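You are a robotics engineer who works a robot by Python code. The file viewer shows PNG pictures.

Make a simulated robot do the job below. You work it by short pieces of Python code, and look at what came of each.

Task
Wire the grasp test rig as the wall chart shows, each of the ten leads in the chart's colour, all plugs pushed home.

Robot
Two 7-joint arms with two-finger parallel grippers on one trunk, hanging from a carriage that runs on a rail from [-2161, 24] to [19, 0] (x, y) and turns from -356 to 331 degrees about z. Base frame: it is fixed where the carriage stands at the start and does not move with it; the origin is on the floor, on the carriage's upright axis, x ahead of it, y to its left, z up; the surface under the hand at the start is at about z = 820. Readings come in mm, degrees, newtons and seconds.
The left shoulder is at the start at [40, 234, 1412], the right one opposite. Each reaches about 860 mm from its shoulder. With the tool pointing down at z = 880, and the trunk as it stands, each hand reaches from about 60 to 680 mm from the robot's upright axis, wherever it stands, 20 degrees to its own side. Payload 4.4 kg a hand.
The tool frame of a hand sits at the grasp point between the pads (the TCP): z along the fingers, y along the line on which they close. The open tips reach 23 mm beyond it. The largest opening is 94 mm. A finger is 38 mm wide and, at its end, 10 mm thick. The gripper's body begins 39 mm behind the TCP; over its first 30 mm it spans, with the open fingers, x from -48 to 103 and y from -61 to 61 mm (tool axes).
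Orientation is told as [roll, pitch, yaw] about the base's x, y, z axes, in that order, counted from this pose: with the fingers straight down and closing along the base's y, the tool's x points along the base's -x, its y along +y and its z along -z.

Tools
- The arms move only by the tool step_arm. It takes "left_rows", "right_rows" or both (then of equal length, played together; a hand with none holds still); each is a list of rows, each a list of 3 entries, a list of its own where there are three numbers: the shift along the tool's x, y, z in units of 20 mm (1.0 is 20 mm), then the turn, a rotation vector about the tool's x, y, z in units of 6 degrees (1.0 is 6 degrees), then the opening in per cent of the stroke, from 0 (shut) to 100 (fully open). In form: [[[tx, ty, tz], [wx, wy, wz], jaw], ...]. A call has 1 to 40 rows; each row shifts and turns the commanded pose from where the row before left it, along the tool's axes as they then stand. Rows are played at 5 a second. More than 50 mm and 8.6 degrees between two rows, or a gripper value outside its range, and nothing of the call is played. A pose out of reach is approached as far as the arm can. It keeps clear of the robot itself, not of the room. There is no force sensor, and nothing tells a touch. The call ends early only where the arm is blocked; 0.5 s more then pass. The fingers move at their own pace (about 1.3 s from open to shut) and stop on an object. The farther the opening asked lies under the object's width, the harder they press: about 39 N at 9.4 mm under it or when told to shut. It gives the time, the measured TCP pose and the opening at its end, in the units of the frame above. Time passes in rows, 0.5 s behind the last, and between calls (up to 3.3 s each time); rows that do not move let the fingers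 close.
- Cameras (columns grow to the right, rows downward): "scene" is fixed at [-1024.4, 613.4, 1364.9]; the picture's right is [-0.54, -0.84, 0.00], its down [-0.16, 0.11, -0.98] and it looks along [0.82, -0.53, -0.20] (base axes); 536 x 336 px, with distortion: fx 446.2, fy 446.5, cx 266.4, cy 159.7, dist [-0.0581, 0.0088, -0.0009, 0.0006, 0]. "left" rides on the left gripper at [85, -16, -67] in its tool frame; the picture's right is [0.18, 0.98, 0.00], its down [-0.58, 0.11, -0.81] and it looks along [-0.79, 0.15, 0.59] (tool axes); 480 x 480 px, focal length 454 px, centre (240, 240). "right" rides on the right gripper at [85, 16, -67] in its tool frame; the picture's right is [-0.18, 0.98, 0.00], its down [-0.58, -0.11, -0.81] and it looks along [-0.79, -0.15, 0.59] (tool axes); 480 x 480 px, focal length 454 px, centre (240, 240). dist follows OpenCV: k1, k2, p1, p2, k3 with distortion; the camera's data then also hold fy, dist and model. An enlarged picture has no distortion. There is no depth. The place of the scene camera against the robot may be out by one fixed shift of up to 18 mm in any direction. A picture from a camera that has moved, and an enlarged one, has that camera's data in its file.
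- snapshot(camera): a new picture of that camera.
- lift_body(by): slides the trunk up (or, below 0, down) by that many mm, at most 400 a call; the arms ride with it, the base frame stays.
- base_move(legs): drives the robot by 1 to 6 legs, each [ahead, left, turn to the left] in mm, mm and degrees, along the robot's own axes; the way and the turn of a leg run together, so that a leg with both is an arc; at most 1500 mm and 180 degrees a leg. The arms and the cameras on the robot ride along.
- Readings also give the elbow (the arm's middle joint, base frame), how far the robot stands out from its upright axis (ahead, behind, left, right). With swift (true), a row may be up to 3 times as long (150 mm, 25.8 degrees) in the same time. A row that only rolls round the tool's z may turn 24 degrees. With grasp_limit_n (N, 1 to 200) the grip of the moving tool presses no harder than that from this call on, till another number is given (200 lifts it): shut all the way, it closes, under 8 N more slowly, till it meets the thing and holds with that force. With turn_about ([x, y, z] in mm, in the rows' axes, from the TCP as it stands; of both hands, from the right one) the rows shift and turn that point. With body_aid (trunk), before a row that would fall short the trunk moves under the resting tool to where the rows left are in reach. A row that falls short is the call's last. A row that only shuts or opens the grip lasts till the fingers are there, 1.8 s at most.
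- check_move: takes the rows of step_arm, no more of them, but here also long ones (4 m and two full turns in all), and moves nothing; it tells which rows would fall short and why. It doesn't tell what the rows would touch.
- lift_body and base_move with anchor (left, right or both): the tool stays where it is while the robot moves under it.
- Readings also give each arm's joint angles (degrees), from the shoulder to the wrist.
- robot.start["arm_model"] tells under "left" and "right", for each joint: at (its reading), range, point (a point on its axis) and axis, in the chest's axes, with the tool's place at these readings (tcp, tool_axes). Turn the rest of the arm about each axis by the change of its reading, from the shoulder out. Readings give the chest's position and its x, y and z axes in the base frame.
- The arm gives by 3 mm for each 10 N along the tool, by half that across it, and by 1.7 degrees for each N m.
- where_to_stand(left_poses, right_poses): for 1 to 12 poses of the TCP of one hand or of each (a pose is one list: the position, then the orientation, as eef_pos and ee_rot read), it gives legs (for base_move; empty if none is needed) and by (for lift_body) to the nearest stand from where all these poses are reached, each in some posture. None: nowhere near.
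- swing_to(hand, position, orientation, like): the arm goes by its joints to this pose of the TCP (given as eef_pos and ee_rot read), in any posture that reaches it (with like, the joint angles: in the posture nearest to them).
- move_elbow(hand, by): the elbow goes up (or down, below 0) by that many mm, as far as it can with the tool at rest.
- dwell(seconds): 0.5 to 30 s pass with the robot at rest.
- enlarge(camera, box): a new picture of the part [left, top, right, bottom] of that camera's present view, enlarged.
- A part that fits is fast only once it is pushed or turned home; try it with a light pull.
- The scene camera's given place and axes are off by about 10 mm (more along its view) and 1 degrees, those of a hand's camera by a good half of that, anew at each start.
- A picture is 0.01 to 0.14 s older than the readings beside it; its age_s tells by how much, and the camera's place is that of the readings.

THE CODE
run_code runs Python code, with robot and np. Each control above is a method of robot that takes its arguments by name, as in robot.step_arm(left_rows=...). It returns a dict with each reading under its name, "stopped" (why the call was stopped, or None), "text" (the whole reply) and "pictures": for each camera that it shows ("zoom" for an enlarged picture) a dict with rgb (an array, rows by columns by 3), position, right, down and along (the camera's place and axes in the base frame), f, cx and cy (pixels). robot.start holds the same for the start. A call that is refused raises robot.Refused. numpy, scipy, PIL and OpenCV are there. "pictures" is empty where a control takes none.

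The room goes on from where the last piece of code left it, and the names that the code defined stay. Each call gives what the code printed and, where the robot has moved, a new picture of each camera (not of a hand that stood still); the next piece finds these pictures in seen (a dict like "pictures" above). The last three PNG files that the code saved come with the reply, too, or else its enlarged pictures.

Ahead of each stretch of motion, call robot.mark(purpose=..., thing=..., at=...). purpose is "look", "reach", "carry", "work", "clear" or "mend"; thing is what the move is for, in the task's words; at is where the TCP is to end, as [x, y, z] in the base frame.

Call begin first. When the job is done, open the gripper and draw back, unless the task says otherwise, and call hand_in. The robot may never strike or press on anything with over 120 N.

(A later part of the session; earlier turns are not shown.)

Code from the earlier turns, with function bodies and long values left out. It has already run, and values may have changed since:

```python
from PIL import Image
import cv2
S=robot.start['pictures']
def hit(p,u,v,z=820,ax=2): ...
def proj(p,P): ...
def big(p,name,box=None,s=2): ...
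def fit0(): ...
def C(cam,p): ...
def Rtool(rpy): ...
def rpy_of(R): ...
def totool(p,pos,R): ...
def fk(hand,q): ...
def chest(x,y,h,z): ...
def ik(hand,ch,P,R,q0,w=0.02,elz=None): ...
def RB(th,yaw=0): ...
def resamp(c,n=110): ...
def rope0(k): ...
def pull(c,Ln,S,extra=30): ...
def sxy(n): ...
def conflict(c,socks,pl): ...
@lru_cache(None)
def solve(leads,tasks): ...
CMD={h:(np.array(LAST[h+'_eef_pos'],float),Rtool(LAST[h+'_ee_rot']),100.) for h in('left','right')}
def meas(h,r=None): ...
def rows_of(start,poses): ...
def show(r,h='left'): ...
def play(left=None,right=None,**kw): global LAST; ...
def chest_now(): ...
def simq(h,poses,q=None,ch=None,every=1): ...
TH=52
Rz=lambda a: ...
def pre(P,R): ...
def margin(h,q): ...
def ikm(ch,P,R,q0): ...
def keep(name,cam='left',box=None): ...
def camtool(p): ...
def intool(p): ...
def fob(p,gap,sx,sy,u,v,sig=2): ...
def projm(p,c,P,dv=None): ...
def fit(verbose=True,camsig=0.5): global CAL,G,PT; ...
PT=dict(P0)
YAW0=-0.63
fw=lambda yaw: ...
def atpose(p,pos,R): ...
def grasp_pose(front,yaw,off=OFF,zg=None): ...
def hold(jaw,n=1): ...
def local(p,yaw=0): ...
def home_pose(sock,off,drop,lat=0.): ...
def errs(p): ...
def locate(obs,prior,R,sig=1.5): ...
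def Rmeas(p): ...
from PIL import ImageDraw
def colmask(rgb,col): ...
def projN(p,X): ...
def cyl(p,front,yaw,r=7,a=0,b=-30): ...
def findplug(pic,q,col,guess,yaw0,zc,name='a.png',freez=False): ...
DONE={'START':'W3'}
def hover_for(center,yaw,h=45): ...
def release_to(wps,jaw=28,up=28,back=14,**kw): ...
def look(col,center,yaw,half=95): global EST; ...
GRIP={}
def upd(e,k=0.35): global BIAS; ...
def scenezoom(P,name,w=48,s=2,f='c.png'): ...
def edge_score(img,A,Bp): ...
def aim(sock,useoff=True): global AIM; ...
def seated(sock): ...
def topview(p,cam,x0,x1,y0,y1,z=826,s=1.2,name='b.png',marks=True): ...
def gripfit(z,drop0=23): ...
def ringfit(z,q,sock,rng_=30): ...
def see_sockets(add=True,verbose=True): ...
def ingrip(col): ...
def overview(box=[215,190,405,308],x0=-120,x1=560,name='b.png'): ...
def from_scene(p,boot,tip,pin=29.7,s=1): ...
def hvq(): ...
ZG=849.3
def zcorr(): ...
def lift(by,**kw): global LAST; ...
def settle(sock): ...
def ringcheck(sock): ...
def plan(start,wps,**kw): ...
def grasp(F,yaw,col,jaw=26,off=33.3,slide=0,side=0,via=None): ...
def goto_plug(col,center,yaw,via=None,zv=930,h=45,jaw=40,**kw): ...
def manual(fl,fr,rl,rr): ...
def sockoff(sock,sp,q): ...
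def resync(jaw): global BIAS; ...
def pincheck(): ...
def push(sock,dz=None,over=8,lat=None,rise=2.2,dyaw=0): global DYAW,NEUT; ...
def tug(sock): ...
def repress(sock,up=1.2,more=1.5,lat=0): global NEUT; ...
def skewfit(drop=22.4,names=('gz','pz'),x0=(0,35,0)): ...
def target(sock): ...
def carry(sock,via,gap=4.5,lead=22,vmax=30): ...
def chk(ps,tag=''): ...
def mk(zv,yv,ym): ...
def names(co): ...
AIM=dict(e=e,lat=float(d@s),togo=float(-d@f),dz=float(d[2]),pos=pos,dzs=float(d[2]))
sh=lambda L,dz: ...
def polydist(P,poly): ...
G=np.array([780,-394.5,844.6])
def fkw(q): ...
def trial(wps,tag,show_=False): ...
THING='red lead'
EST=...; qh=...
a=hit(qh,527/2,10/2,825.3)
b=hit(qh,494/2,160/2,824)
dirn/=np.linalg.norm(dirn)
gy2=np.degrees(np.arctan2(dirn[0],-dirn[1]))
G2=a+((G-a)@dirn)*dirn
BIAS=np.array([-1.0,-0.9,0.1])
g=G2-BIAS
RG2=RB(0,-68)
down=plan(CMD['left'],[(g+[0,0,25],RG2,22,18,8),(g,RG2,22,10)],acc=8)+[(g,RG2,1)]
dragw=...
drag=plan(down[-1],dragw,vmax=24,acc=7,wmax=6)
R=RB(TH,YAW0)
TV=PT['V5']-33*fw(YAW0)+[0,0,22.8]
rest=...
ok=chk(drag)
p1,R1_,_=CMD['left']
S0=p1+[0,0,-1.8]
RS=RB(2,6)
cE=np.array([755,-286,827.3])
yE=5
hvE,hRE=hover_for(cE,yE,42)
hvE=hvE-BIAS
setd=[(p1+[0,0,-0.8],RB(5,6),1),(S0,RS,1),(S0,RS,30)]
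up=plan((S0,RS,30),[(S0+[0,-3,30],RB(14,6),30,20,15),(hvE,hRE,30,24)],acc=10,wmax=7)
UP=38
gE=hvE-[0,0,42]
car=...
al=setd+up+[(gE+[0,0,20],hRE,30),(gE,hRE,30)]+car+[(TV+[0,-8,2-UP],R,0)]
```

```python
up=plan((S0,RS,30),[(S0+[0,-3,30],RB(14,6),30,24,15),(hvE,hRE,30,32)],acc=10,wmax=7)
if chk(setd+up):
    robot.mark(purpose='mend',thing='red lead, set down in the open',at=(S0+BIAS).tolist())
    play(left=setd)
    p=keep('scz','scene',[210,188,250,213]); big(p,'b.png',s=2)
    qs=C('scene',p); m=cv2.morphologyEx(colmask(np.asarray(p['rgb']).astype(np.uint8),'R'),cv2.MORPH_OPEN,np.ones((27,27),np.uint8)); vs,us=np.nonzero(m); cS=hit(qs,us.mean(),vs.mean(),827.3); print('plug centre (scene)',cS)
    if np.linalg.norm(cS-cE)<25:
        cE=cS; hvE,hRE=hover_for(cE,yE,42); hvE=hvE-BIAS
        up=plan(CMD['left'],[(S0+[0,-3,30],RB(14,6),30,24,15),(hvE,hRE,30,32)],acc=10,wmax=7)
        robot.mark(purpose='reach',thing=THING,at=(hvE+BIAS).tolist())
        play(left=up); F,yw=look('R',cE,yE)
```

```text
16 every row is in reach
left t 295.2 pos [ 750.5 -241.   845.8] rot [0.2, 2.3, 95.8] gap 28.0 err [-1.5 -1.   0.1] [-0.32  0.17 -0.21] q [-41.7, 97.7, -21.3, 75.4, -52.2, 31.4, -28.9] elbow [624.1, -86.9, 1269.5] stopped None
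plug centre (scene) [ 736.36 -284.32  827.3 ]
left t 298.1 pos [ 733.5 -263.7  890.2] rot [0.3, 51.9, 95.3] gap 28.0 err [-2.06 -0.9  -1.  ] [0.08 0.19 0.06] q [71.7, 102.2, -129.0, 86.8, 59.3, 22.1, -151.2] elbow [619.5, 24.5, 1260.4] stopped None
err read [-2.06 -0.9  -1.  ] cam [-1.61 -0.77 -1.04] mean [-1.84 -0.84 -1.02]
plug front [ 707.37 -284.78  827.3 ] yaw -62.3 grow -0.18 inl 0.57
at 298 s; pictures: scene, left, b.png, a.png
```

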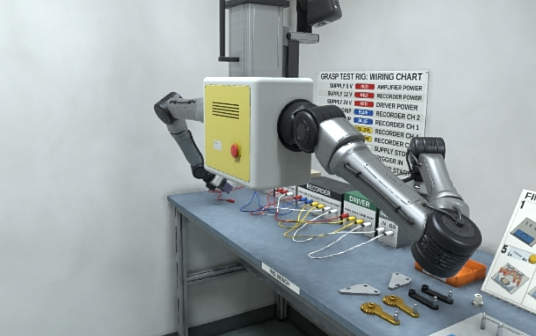

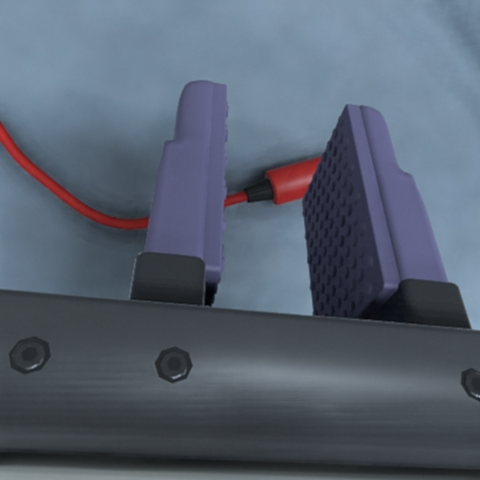

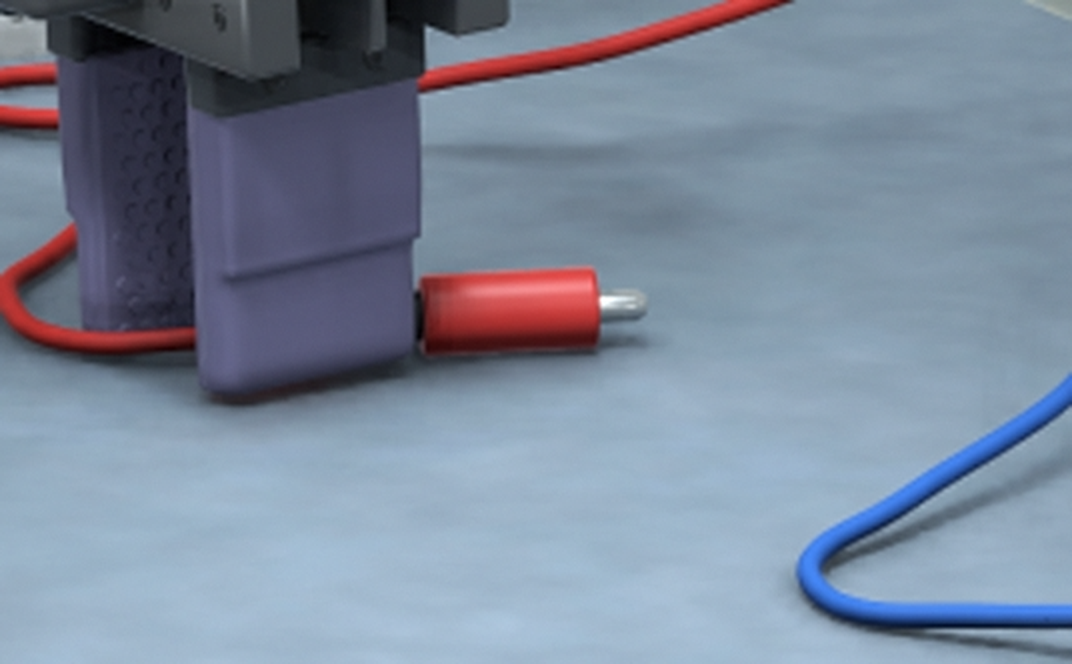

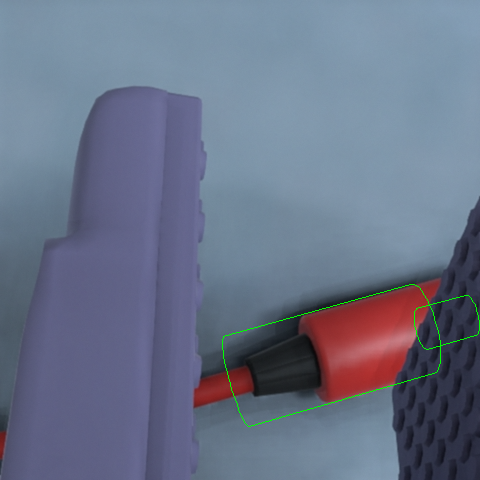

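```python
qz=hvq(); rear=hit(qz,317,358,827.3); a=hit(qz,303,318,827.3); b=hit(qz,438,279,827.3); d_=b-a; yw=np.degrees(np.arctan2(d_[0],-d_[1])); Fh=rear+30*fw(yw); print(rear,yw,Fh)
p=keep('scz','scene',[210,188,250,213]); qs=C('scene',p); im=Image.fromarray(np.asarray(p['rgb']).astype(np.uint8)); d=ImageDraw.Draw(im)
for hl in(cyl(qs,Fh,yw),cyl(qs,Fh,yw,3.0,8,0)): d.line([tuple(a) for a in np.vstack([hl[:,0],hl[:1,0]])],fill=(0,255,0))
im.resize((1072,im.height*2),Image.LANCZOS).save('b.png')
cE=Fh-15*fw(yw); BIAS=np.array([-1.8,-0.9,-0.2]); hvE,hRE=hover_for(cE,yw,34); hvE=hvE-BIAS
ps=plan(CMD['left'],[(hvE,hRE,30,34)],acc=10,wmax=7); gE=hvE-[0,0,34]
UP=38
car=plan((gE,hRE,0),[(gE+[-4,-8,40],RB(TH,yw+12),0,26,30),(np.array([690,-370,935.-UP]),RB(TH,-8),0,32,40),(TV+[0,36,-UP],R,0,28,18),(TV+[0,13,-UP],R,0,12)],acc=9)
al=ps+[(gE+[0,0,17],hRE,30),(gE,hRE,30)]+car+[(TV+[0,-8,2-UP],R,0)]
print(len(al)); ok=chk(al[:40]); simq('left',al,every=2)
```

```text
[ 722.6  -276.95  827.3 ] -61.81782262557308 [ 696.16 -291.11  827.3 ]
35
 35 every row is in reach
0 [ 735. -263.  891.] [  70.  102. -128.   86.   57.   23. -150.] 0.0 [ 621.   22. 1257.]
2 [ 735. -264.  890.] [  65.  100. -125.   83.   48.   29. -143.] 0.0 [ 622.    9. 1258.]
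4 [ 734. -266.  889.] [  61.   98. -123.   77.   35.   39. -136.] 0.0 [ 624.   -9. 1253.]
6 [ 733. -268.  888.] [  60.   94. -123.   69.   26.   49. -134.] 0.0 [ 625.  -28. 1243.]
8 [ 732. -269.  886.] [  59.   90. -123.   62.   20.   60. -135.] 0.0 [ 624.  -50. 1230.]
10 [ 731. -271.  885.] [  58.   86. -124.   53.   15.   71. -138.] 0.0 [ 621.  -75. 1214.]
12 [ 730. -273.  884.] [  57.   81. -125.   46.   11.   80. -141.] 0.0 [ 616.  -97. 1198.]
14 [ 729. -273.  884.] [  57.   80. -125.   43.   10.   83. -143.] 0.0 [ 614. -105. 1191.]
16 [ 729. -273.  850.] [  47.   73. -124.   33.   19.   87. -146.] 0.0 [ 600. -124. 1151.]
18 [ 728. -276.  861.] [  51.   77. -124.   40.   17.   82. -143.] 0.0 [ 609. -112. 1174.]
20 [ 724. -286.  885.] [  58.   85. -121.   54.   12.   70. -136.] 0.0 [ 621.  -78. 1212.]
22 [ 715. -307.  892.] [  61.   89. -119.   64.   14.   56. -130.] 0.0 [ 624.  -57. 1229.]
24 [ 705. -332.  894.] [  63.   92. -117.   73.   19.   41. -126.] 0.0 [ 625.  -46. 1237.]
26 [ 695. -357.  893.] [  65.   92. -116.   80.   29.   27. -128.] 0.0 [ 625.  -43. 1239.]
28 [ 683. -394.  882.] [  65.   89. -116.   82.   49.   17. -142.] 0.1 [ 624.  -65. 1229.]
30 [ 671. -433.  858.] [  60.   82. -111.   78.   70.   14. -158.] 0.1 [ 617. -102. 1207.]
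32 [ 669. -457.  854.] [  61.   79. -111.   75.   70.   13. -156.] 0.0 [ 612. -120. 1198.]
34 [ 669. -483.  856.] [  65.   76. -115.   71.   65.   12. -150.] 0.1 [ 606. -140. 1194.]
at 298 s; pictures: scene, b.png
```

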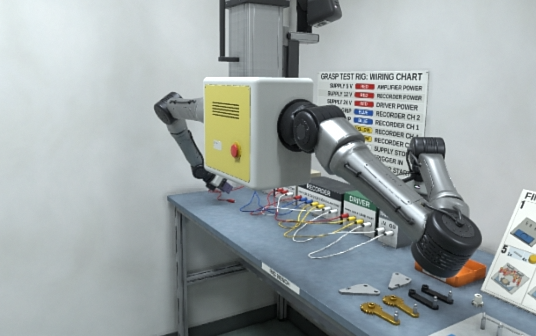

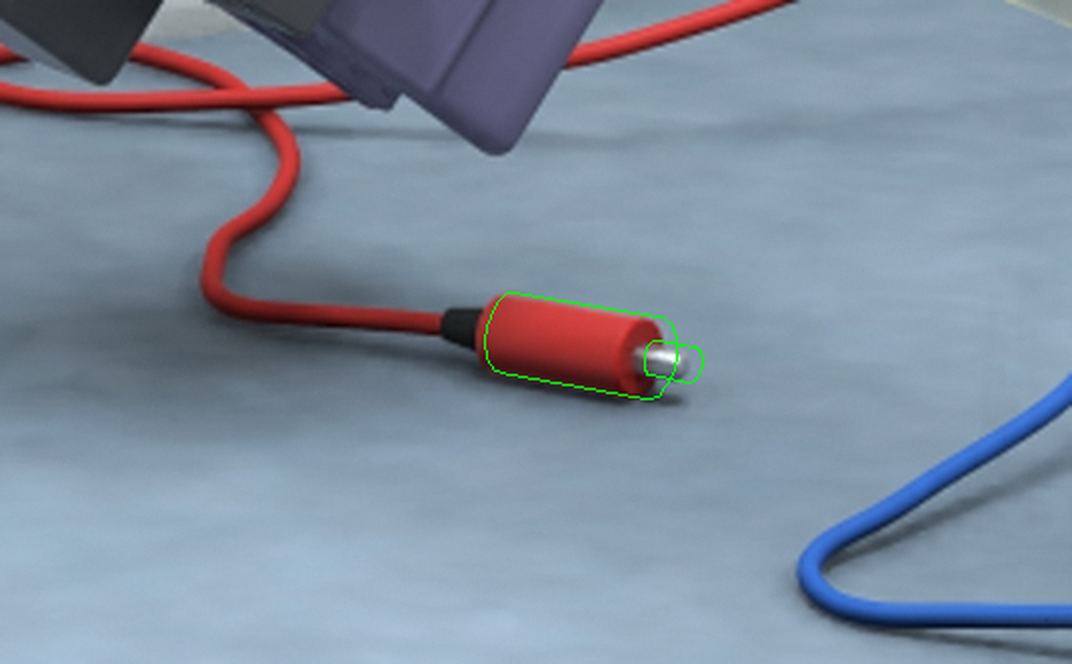

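```python
ps=plan(CMD['left'],[(hvE,hRE,30,42)],acc=12,wmax=7,vmax=42)
robot.mark(purpose='reach',thing=THING,at=(gE+BIAS).tolist())
play(left=ps); F,yw2=look('R',cE,yw)
if np.linalg.norm(F-Fh)<5 and abs(yw2-yw)<5:
    BIAS=0.5*BIAS+0.5*EST[0]
    gp,gR=grasp_pose(F,yw2,33.4,ZG)
    if chk([(gp-BIAS+[0,0,15],gR,26),(gp-BIAS,gR,26)]):
        ok=grasp(F,yw2,'R',jaw=26,off=33.4); GRIP.update(lat=0,hy=0); print(ok,BIAS)
```

```text
left t 301.4 pos [ 727.8 -273.   881.3] rot [0.2, 52.1, 28.3] gap 28.0 err [-1.63  0.35 -2.2 ] [ 0.06  0.15 -0.04] q [54.0, 79.5, -121.5, 42.5, 9.5, 82.6, -142.1] elbow [611.9, -104.3, 1188.1] stopped None
err read [-1.63  0.35 -2.2 ] cam [-2.12  0.2  -2.11] mean [-1.88  0.28 -2.15]
plug front [ 696.02 -289.37  827.3 ] yaw -62.6 grow -0.19 inl 1.00
 2 every row is in reach
left t 303.4 pos [ 725.9 -274.6  850.1] rot [0.1, 52.1, 27.5] gap 12.7 err [-1.61 -0.73 -0.72] [ 0.01  0.12 -0.02] q [45.7, 73.2, -120.5, 33.6, 15.9, 86.1, -145.1] elbow [601.0, -120.8, 1150.0] stopped None
err read [-1.61 -0.73 -0.72] cam [-2.11 -0.77 -0.23] mean [-1.86 -0.75 -0.47]
{'off': 32.4, 'drop': 23.25, 'col': 'R', 'pin': 8.5, 'gap': 12.7, 'side': 21.6, 'lat': 0, 'hy': 0}
True [-1.85 -0.1  -1.52]
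at 303 s; pictures: scene, left, a.png, b.png
```

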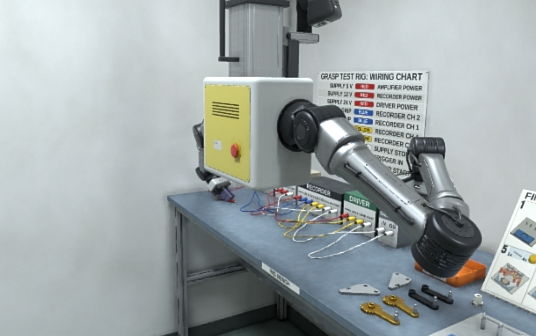

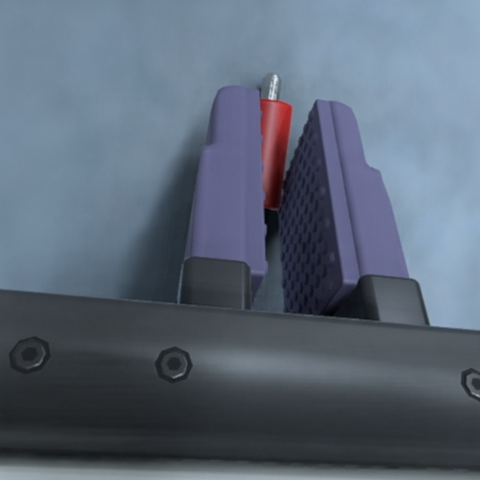

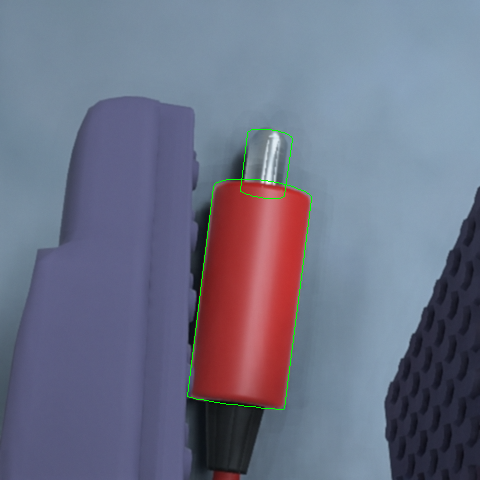

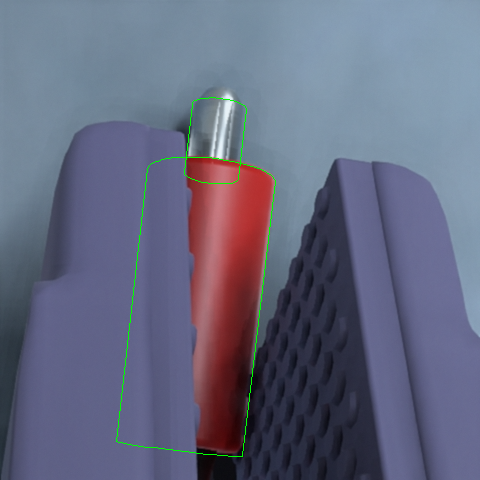

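```python
GRIP.update(drop=23.0); UP=38; R=RB(TH,YAW0); BIAS=np.array([-1.6,-0.8,-0.2])
p1,R1_,_=CMD['left']; T=target('V5')-13*fw(YAW0)-BIAS
via=[(np.array([715,-305,935.]),RB(TH,-42),0,30,30),(np.array([680,-385,932.]),RB(TH,-6),0,32,35)]
ps=plan((p1+[0,0,UP],R1_,0),via+[(T-22*fw(YAW0),R,0,30,18),(T,R,0,12)],acc=9,vmax=30)
if chk(sh(ps+[(T+21*fw(YAW0)+[0,0,2.8],RB(TH+1.1,YAW0),0)],-UP)):
    robot.mark(purpose='carry',thing=THING+' to 5 V',at=(T+BIAS).tolist())
    lift(UP); carry('V5',via)
    p2=keep('scz2','scene',[170,165,300,235]); big(p2,'b.png',s=2)
    l=ringcheck('V5'); print(zcorr())
```

```text
16 every row is in reach
left t 304.5 pos [ 724.5 -275.2  888.4] rot [0.1, 52.0, 27.5] gap 12.7 err [-3.01 -1.33 -0.42] [ 0.05  0.03 -0.02] q [45.5, 73.0, -120.3, 33.3, 15.8, 86.2, -145.0] elbow [601.2, -122.1, 1191.7] stopped None
[15.4, -0.1, 1296.4] [-434.0, 336.0] moved [-1.4 -0.6 38.3]
left t 307.9 pos [ 668.2 -461.8  893.1] rot [0.2, 52.1, 89.4] gap 12.7 err [-2.29 -0.09 -0.09] [-0.1   0.12 -0.13] q [59.3, 78.2, -109.3, 74.2, 68.5, 12.8, -154.7] elbow [608.3, -120.2, 1234.9] stopped None
err read [-2.29 -0.09 -0.09] cam [-3.51  2.95  1.62] mean [-2.9   1.43  0.76]
aim lat -1.33 togo 15.21 dz(read) 0.96 dz(scene) 1.66 tilt 0.9 ring offset [0.  0.4] 27
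ring seen at [-0.72  0.29  0.  ] score 58 scale 1.01 -> lat -0.61 togo 14.92
0.8374411910330111
at 308 s; pictures: scene, right, left, c.png, b.png, a.png
```

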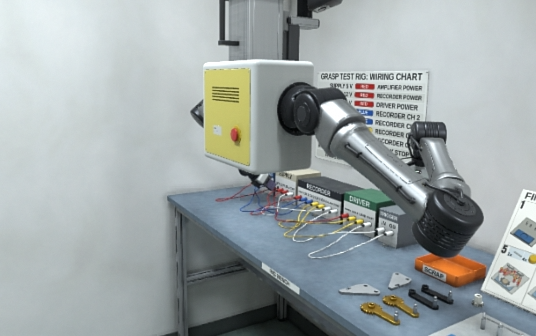

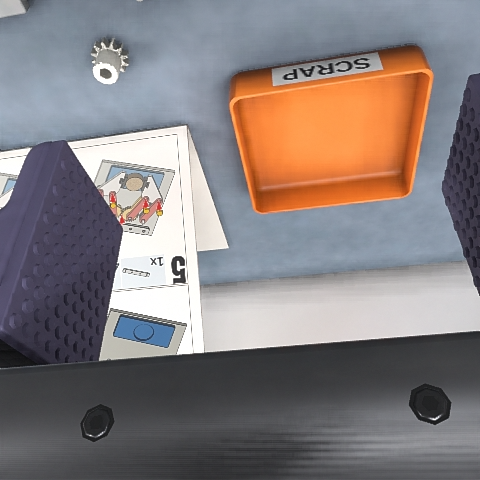

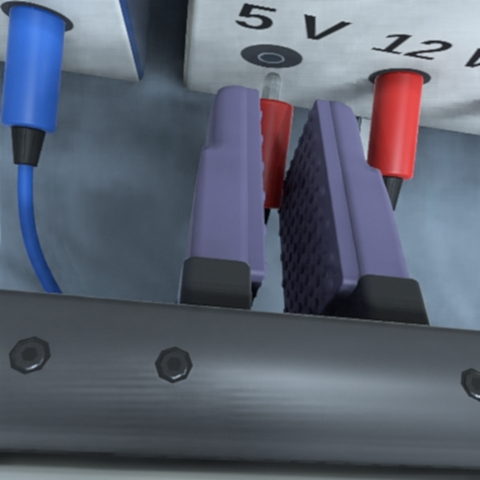

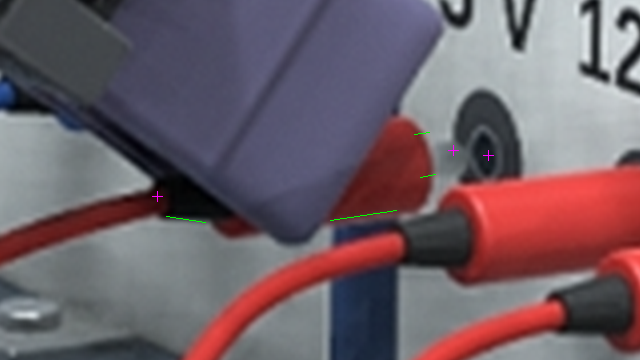

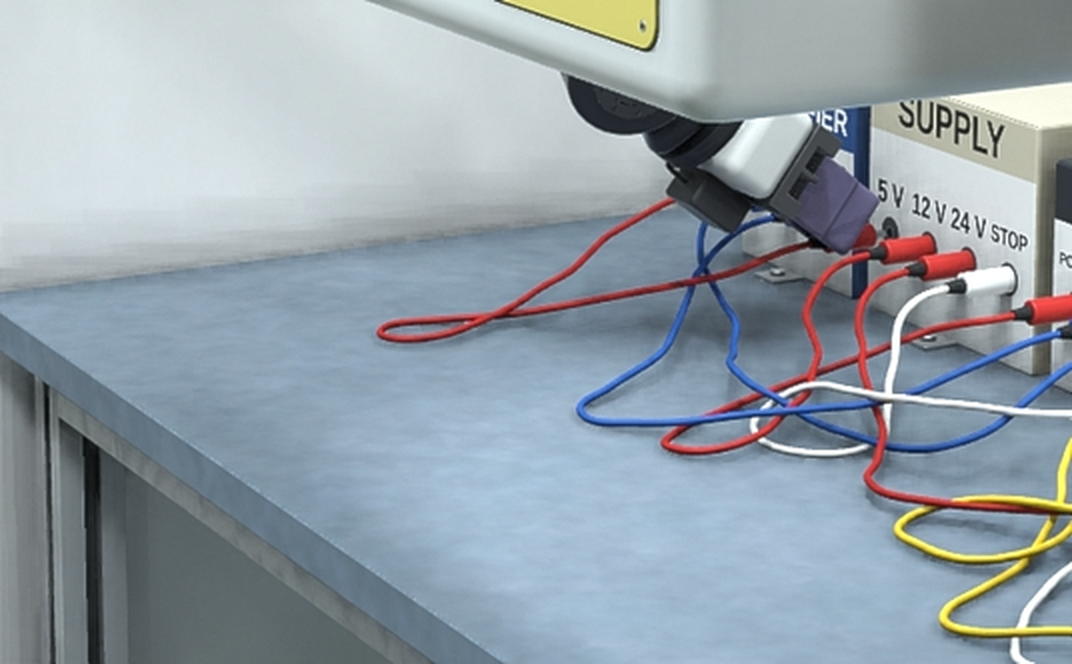

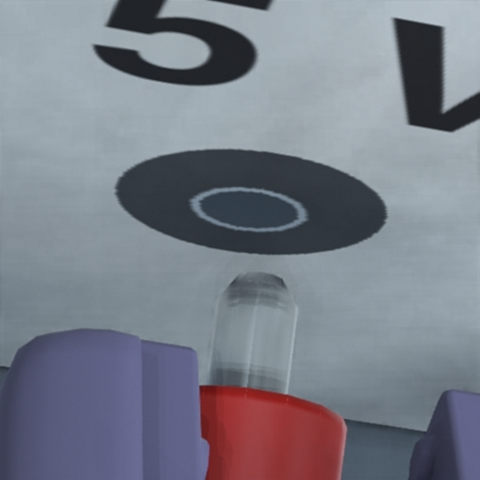

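```python
AIM['togo']=14.7
d=push('V5',dz=0.5,lat=-0.55,over=7.5,rise=2.8)
```

```text
left t 309.5 pos [ 669.8 -474.2  893. ] rot [0.3, 52.2, 89.4] gap 12.7 err [-1.    9.71 -2.69] [ 0.9   0.17 -0.21] q [61.5, 76.1, -111.1, 71.3, 63.8, 12.8, -148.9] elbow [605.2, -135.0, 1235.6] stopped None
err read [-1.    9.71 -2.69] cam [-3.04  9.73 -0.37] mean [-2.02  9.72 -1.53]
from home [0.03 1.32 1.17] give 8.3
at 309 s; pictures: scene, left, a.png, c.png
```

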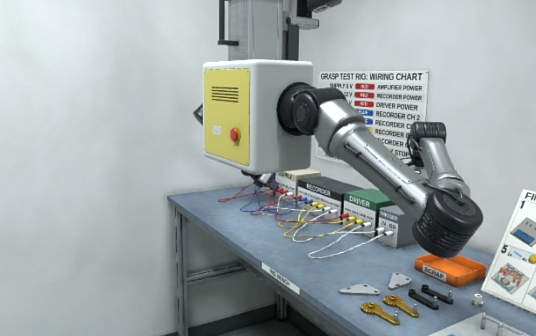

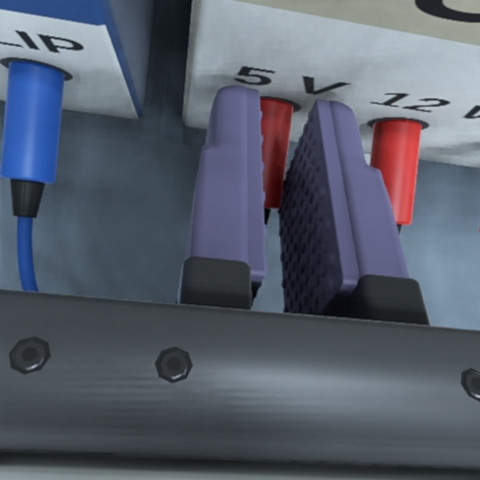

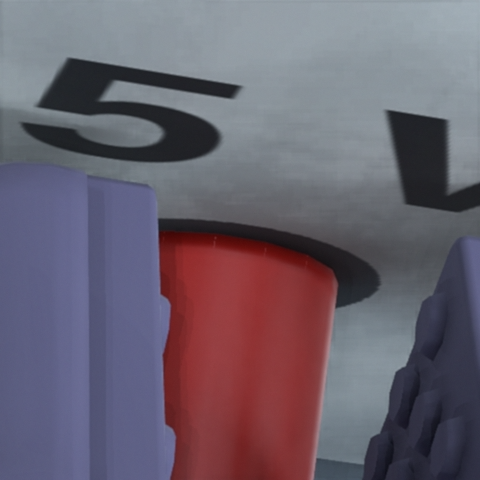

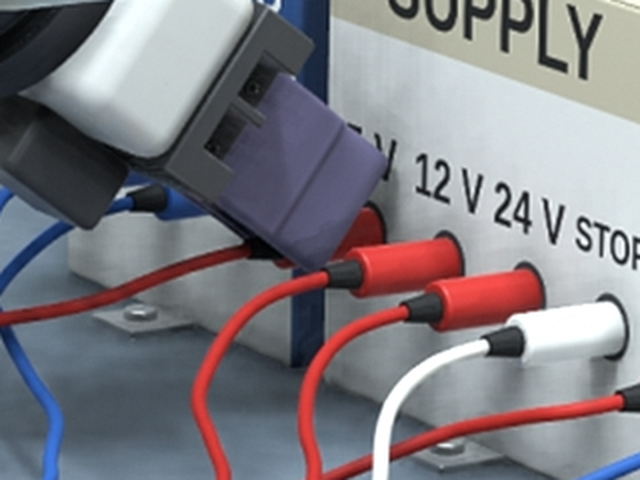

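```python
tug('V5'); DONE['V5']='R1'
p=keep('f1','scene',[296,190,346,222]); big(p,'a.png',s=2)
p=keep('f2','scene',[334,205,404,248]); big(p,'b.png',s=2)
print(PT.keys())
```

```text
left t 310.3 pos [ 669.6 -474.3  893.2] rot [0.2, 51.9, 89.4] gap 12.7 err [-1.31 -0.89 -0.29] [ 0.1   0.12 -0.13] q [61.0, 76.4, -110.5, 71.8, 64.0, 12.2, -149.4] elbow [607.9, -132.3, 1230.9] stopped None
err read [-1.31 -0.89 -0.29] cam [-1.02 -0.16 -0.11] mean [-1.17 -0.52 -0.2 ]
after pull, from home [1.   1.57 0.3 ]
dict_keys(['aL', 'aR', 'ascrew', 'blueloop', 'btip1', 'btip2', 'corner', 'dL', 'dR', 'dscrew', 'pin1', 'rL', 'rR', 'redback', 'sL', 'sR', 'sscrew', 'tL', 'tR', 'tscrew', 'w3a_boot', 'w3a_tip', 'w3b_boot', 'w3b_fl', 'w3b_rl', 'w3b_tip', 'wtip1', 'wtip2', 'y2b_tip', 'f1', 'f2', 'f3', 'f4', 'APOW', 'GRIP', 'SLIP', 'V5', 'V12', 'V24', 'STOP', 'RPOW', 'CH1', 'CH2', 'CH3', 'CH4', 'ALARM', 'SYNC', 'DPOW', 'ANGLE', 'LOAD', 'START', 'IN', 'GO'])
at 310 s; pictures: scene, t.png, a.png, b.png
```

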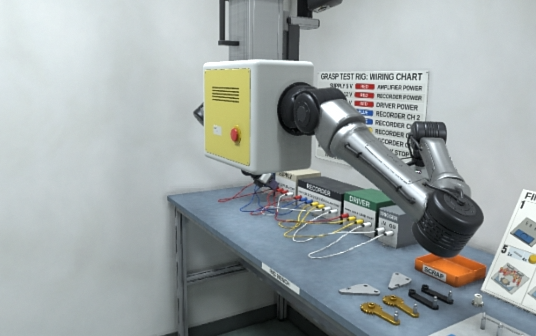

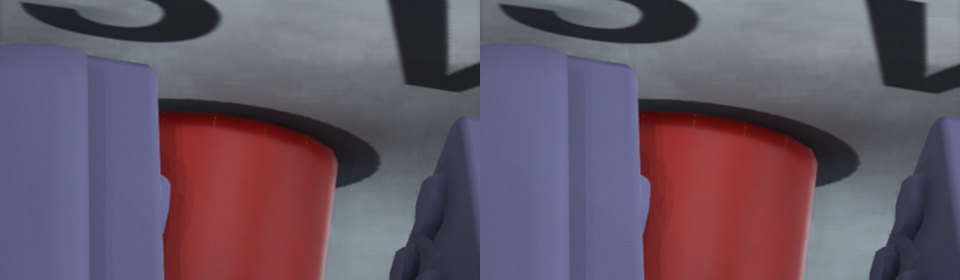

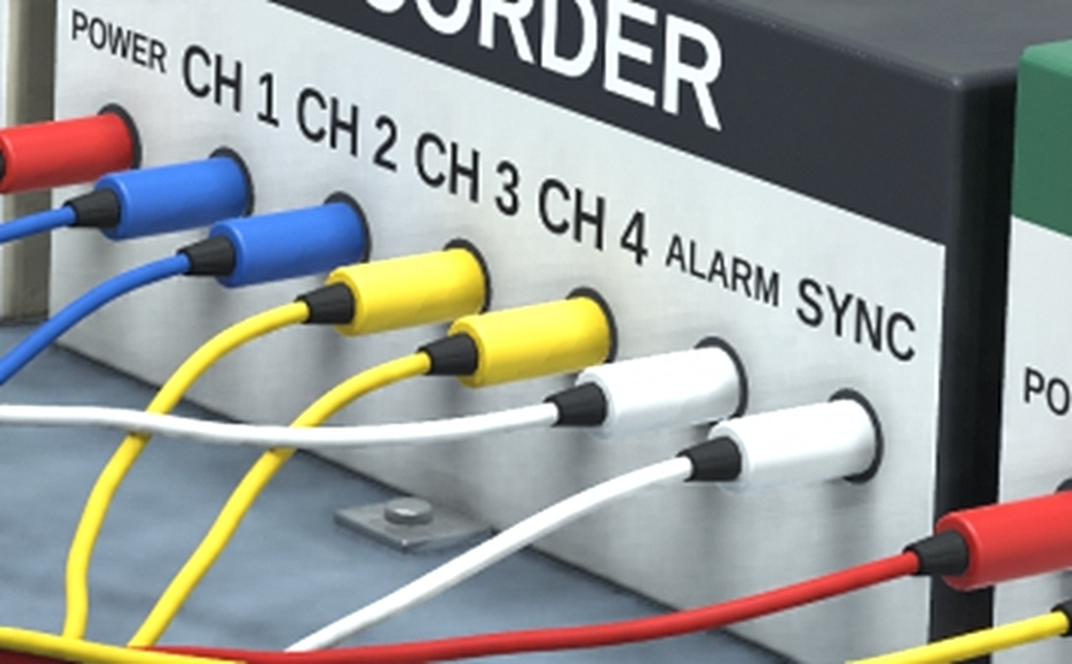

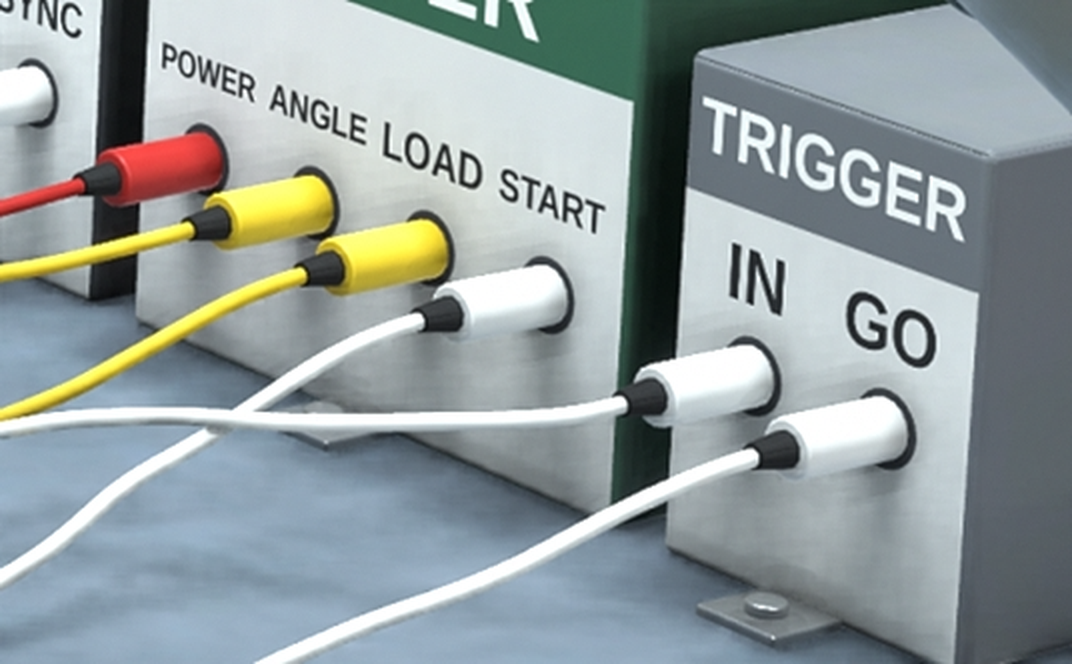

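```python
E=np.array([672,-350,1010.])
ps=release_to([(E,RB(46,-8),100,30)],acc=10,jaw=26)
ps=[(p,R_,(100 if p[2]>930 else 26)) for p,R_,j in ps]
simq('left',ps,every=2)
if chk(ps):
    robot.mark(purpose='clear',thing='wired rig',at=E.tolist())
    play(left=ps)
    p=keep('f0','scene',[250,175,306,210]); big(p,'a.png',s=2)
    p=keep('f3','scene',[205,170,405,295]); big(p,'b.png',s=2)
```

```text
0 [ 671. -473.  893.] [  61.   77. -111.   72.   64.   13. -149.] 0.0 [ 607. -133. 1233.]
2 [ 671. -465.  911.] [  63.   80. -110.   76.   63.   11. -150.] 0.0 [ 613. -117. 1245.]
4 [ 671. -429.  946.] [  73.   88. -117.   84.   37.    7. -128.] 0.3 [ 623.  -72. 1273.]
6 [ 672. -383.  983.] [ 51.  97. -92.  92.  -2.   9. -92.] 0.1 [ 625.  -25. 1307.]
8 [ 672. -354. 1007.] [ 45. 103. -87.  97.  -7.  12. -88.] 0.0 [ 622.   -2. 1336.]
9 [ 672. -350. 1010.] [ 44. 103. -87.  97.  -7.  12. -88.] 0.0 [ 621.    1. 1340.]
 10 every row is in reach
left t 313.4 pos [ 668.5 -352.4 1010.2] rot [0.0, 46.1, 82.0] gap 93.6 err [-3.5 -2.4  0.2] [-0.1   0.01  0.  ] q [59.4, 103.5, -97.4, 97.7, -29.8, 13.3, -67.7] elbow [619.7, 16.6, 1320.7] stopped None
at 313 s; pictures: scene, left, a.png, b.png
```

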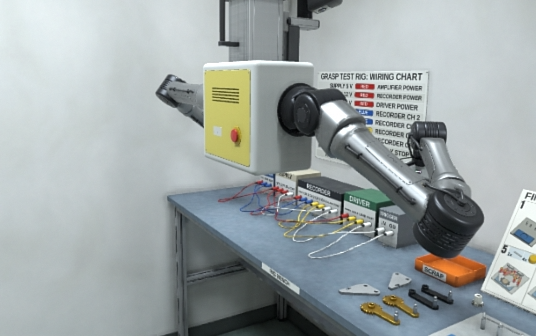

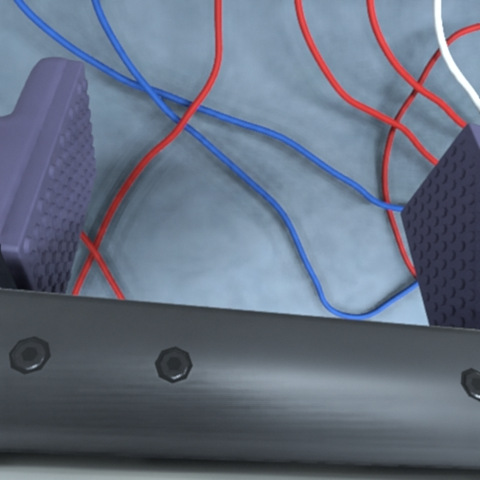

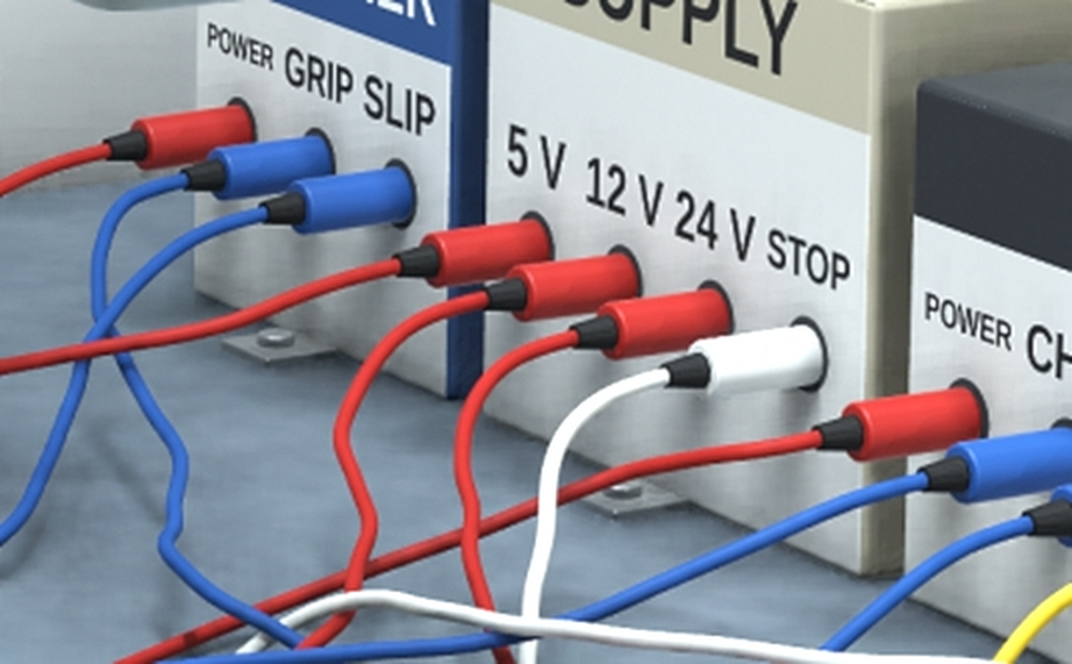

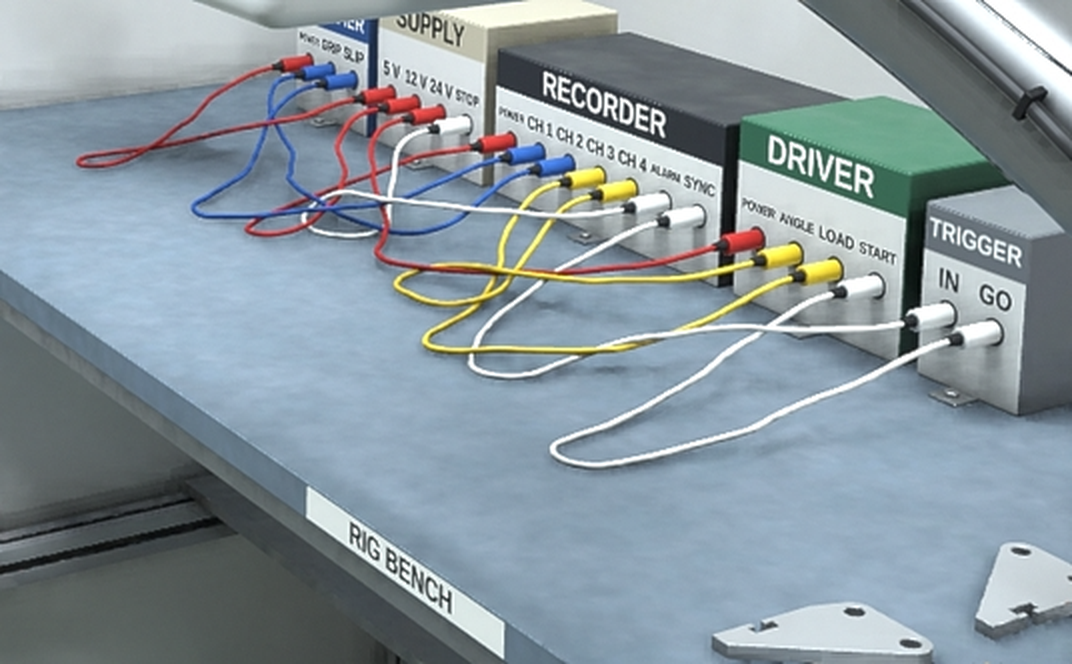

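```python
socks=['APOW','GRIP','SLIP','V5','V12','V24','STOP','RPOW','CH1','CH2','CH3','CH4','ALARM','SYNC','DPOW','ANGLE','LOAD','START','IN','GO']
tiles=[]
for s_ in socks:
    u,v=proj(C('scene',S['scene']),PT[s_]+[0,18,0]); z=robot.enlarge(camera='scene',box=[int(u-28),int(v-18),int(u+28),int(v+18)])['pictures']['zoom']; q=C('scene',z)
    im=Image.fromarray(np.asarray(z['rgb']).astype(np.uint8)); im=im.resize((im.width*2,im.height*2),Image.LANCZOS); d=ImageDraw.Draw(im)
    hl=cyl(q,PT[s_],YAW0); d.line([tuple(2*a) for a in np.vstack([hl[:,0],hl[:1,0]])],fill=(0,255,0))
    u,v=2*proj(q,PT[s_]+[0,18,0]); t=im.crop((int(u)-130,int(v)-75,int(u)+130,int(v)+75)); ImageDraw.Draw(t).text((3,3),s_,fill=(255,0,255)); tiles.append(np.asarray(t))
Image.fromarray(np.vstack([np.hstack(tiles[i:i+4]) for i in range(0,20,4)])).save('a.png')
p=keep('f4','scene',[275,198,365,254]); big(p,'b.png',s=2)
now=np.asarray(keep('sc','scene')['rgb']).astype(np.uint8); st=np.asarray(robot.start['pictures']['scene']['rgb']).astype(np.uint8)
Image.fromarray(np.hstack([st,now])).resize((1608,504),Image.LANCZOS).save('c.png')
```

```text
at 313 s; pictures: a.png, b.png, c.png
```

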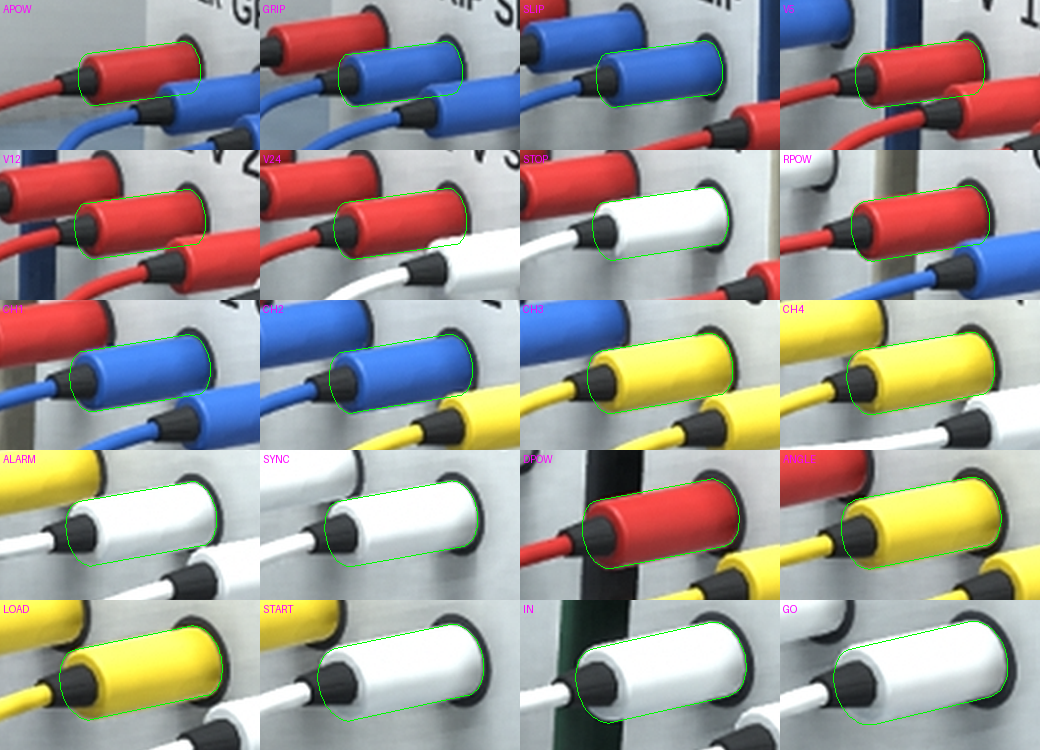

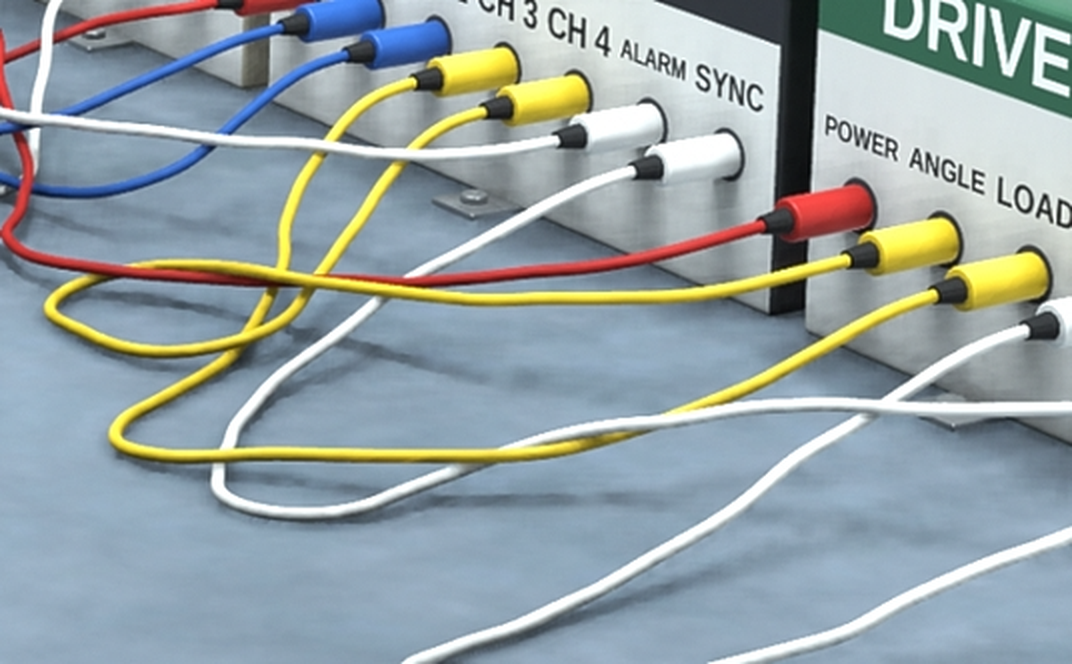

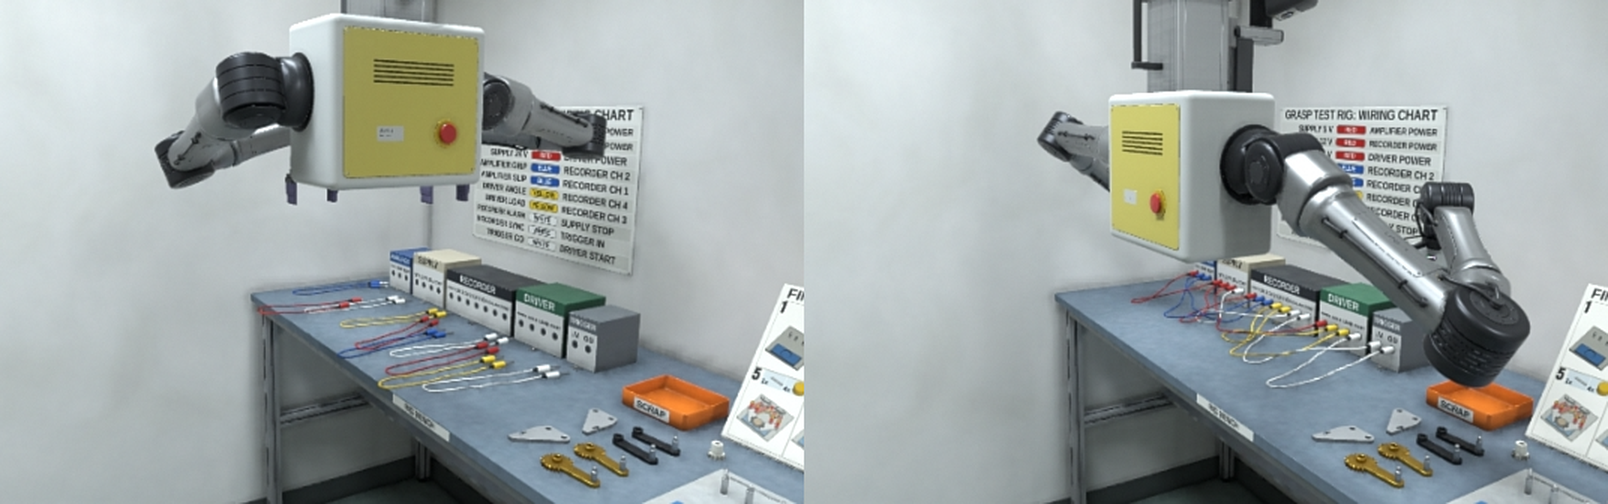

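Request:
hand_in()

```text
Handed in.
```

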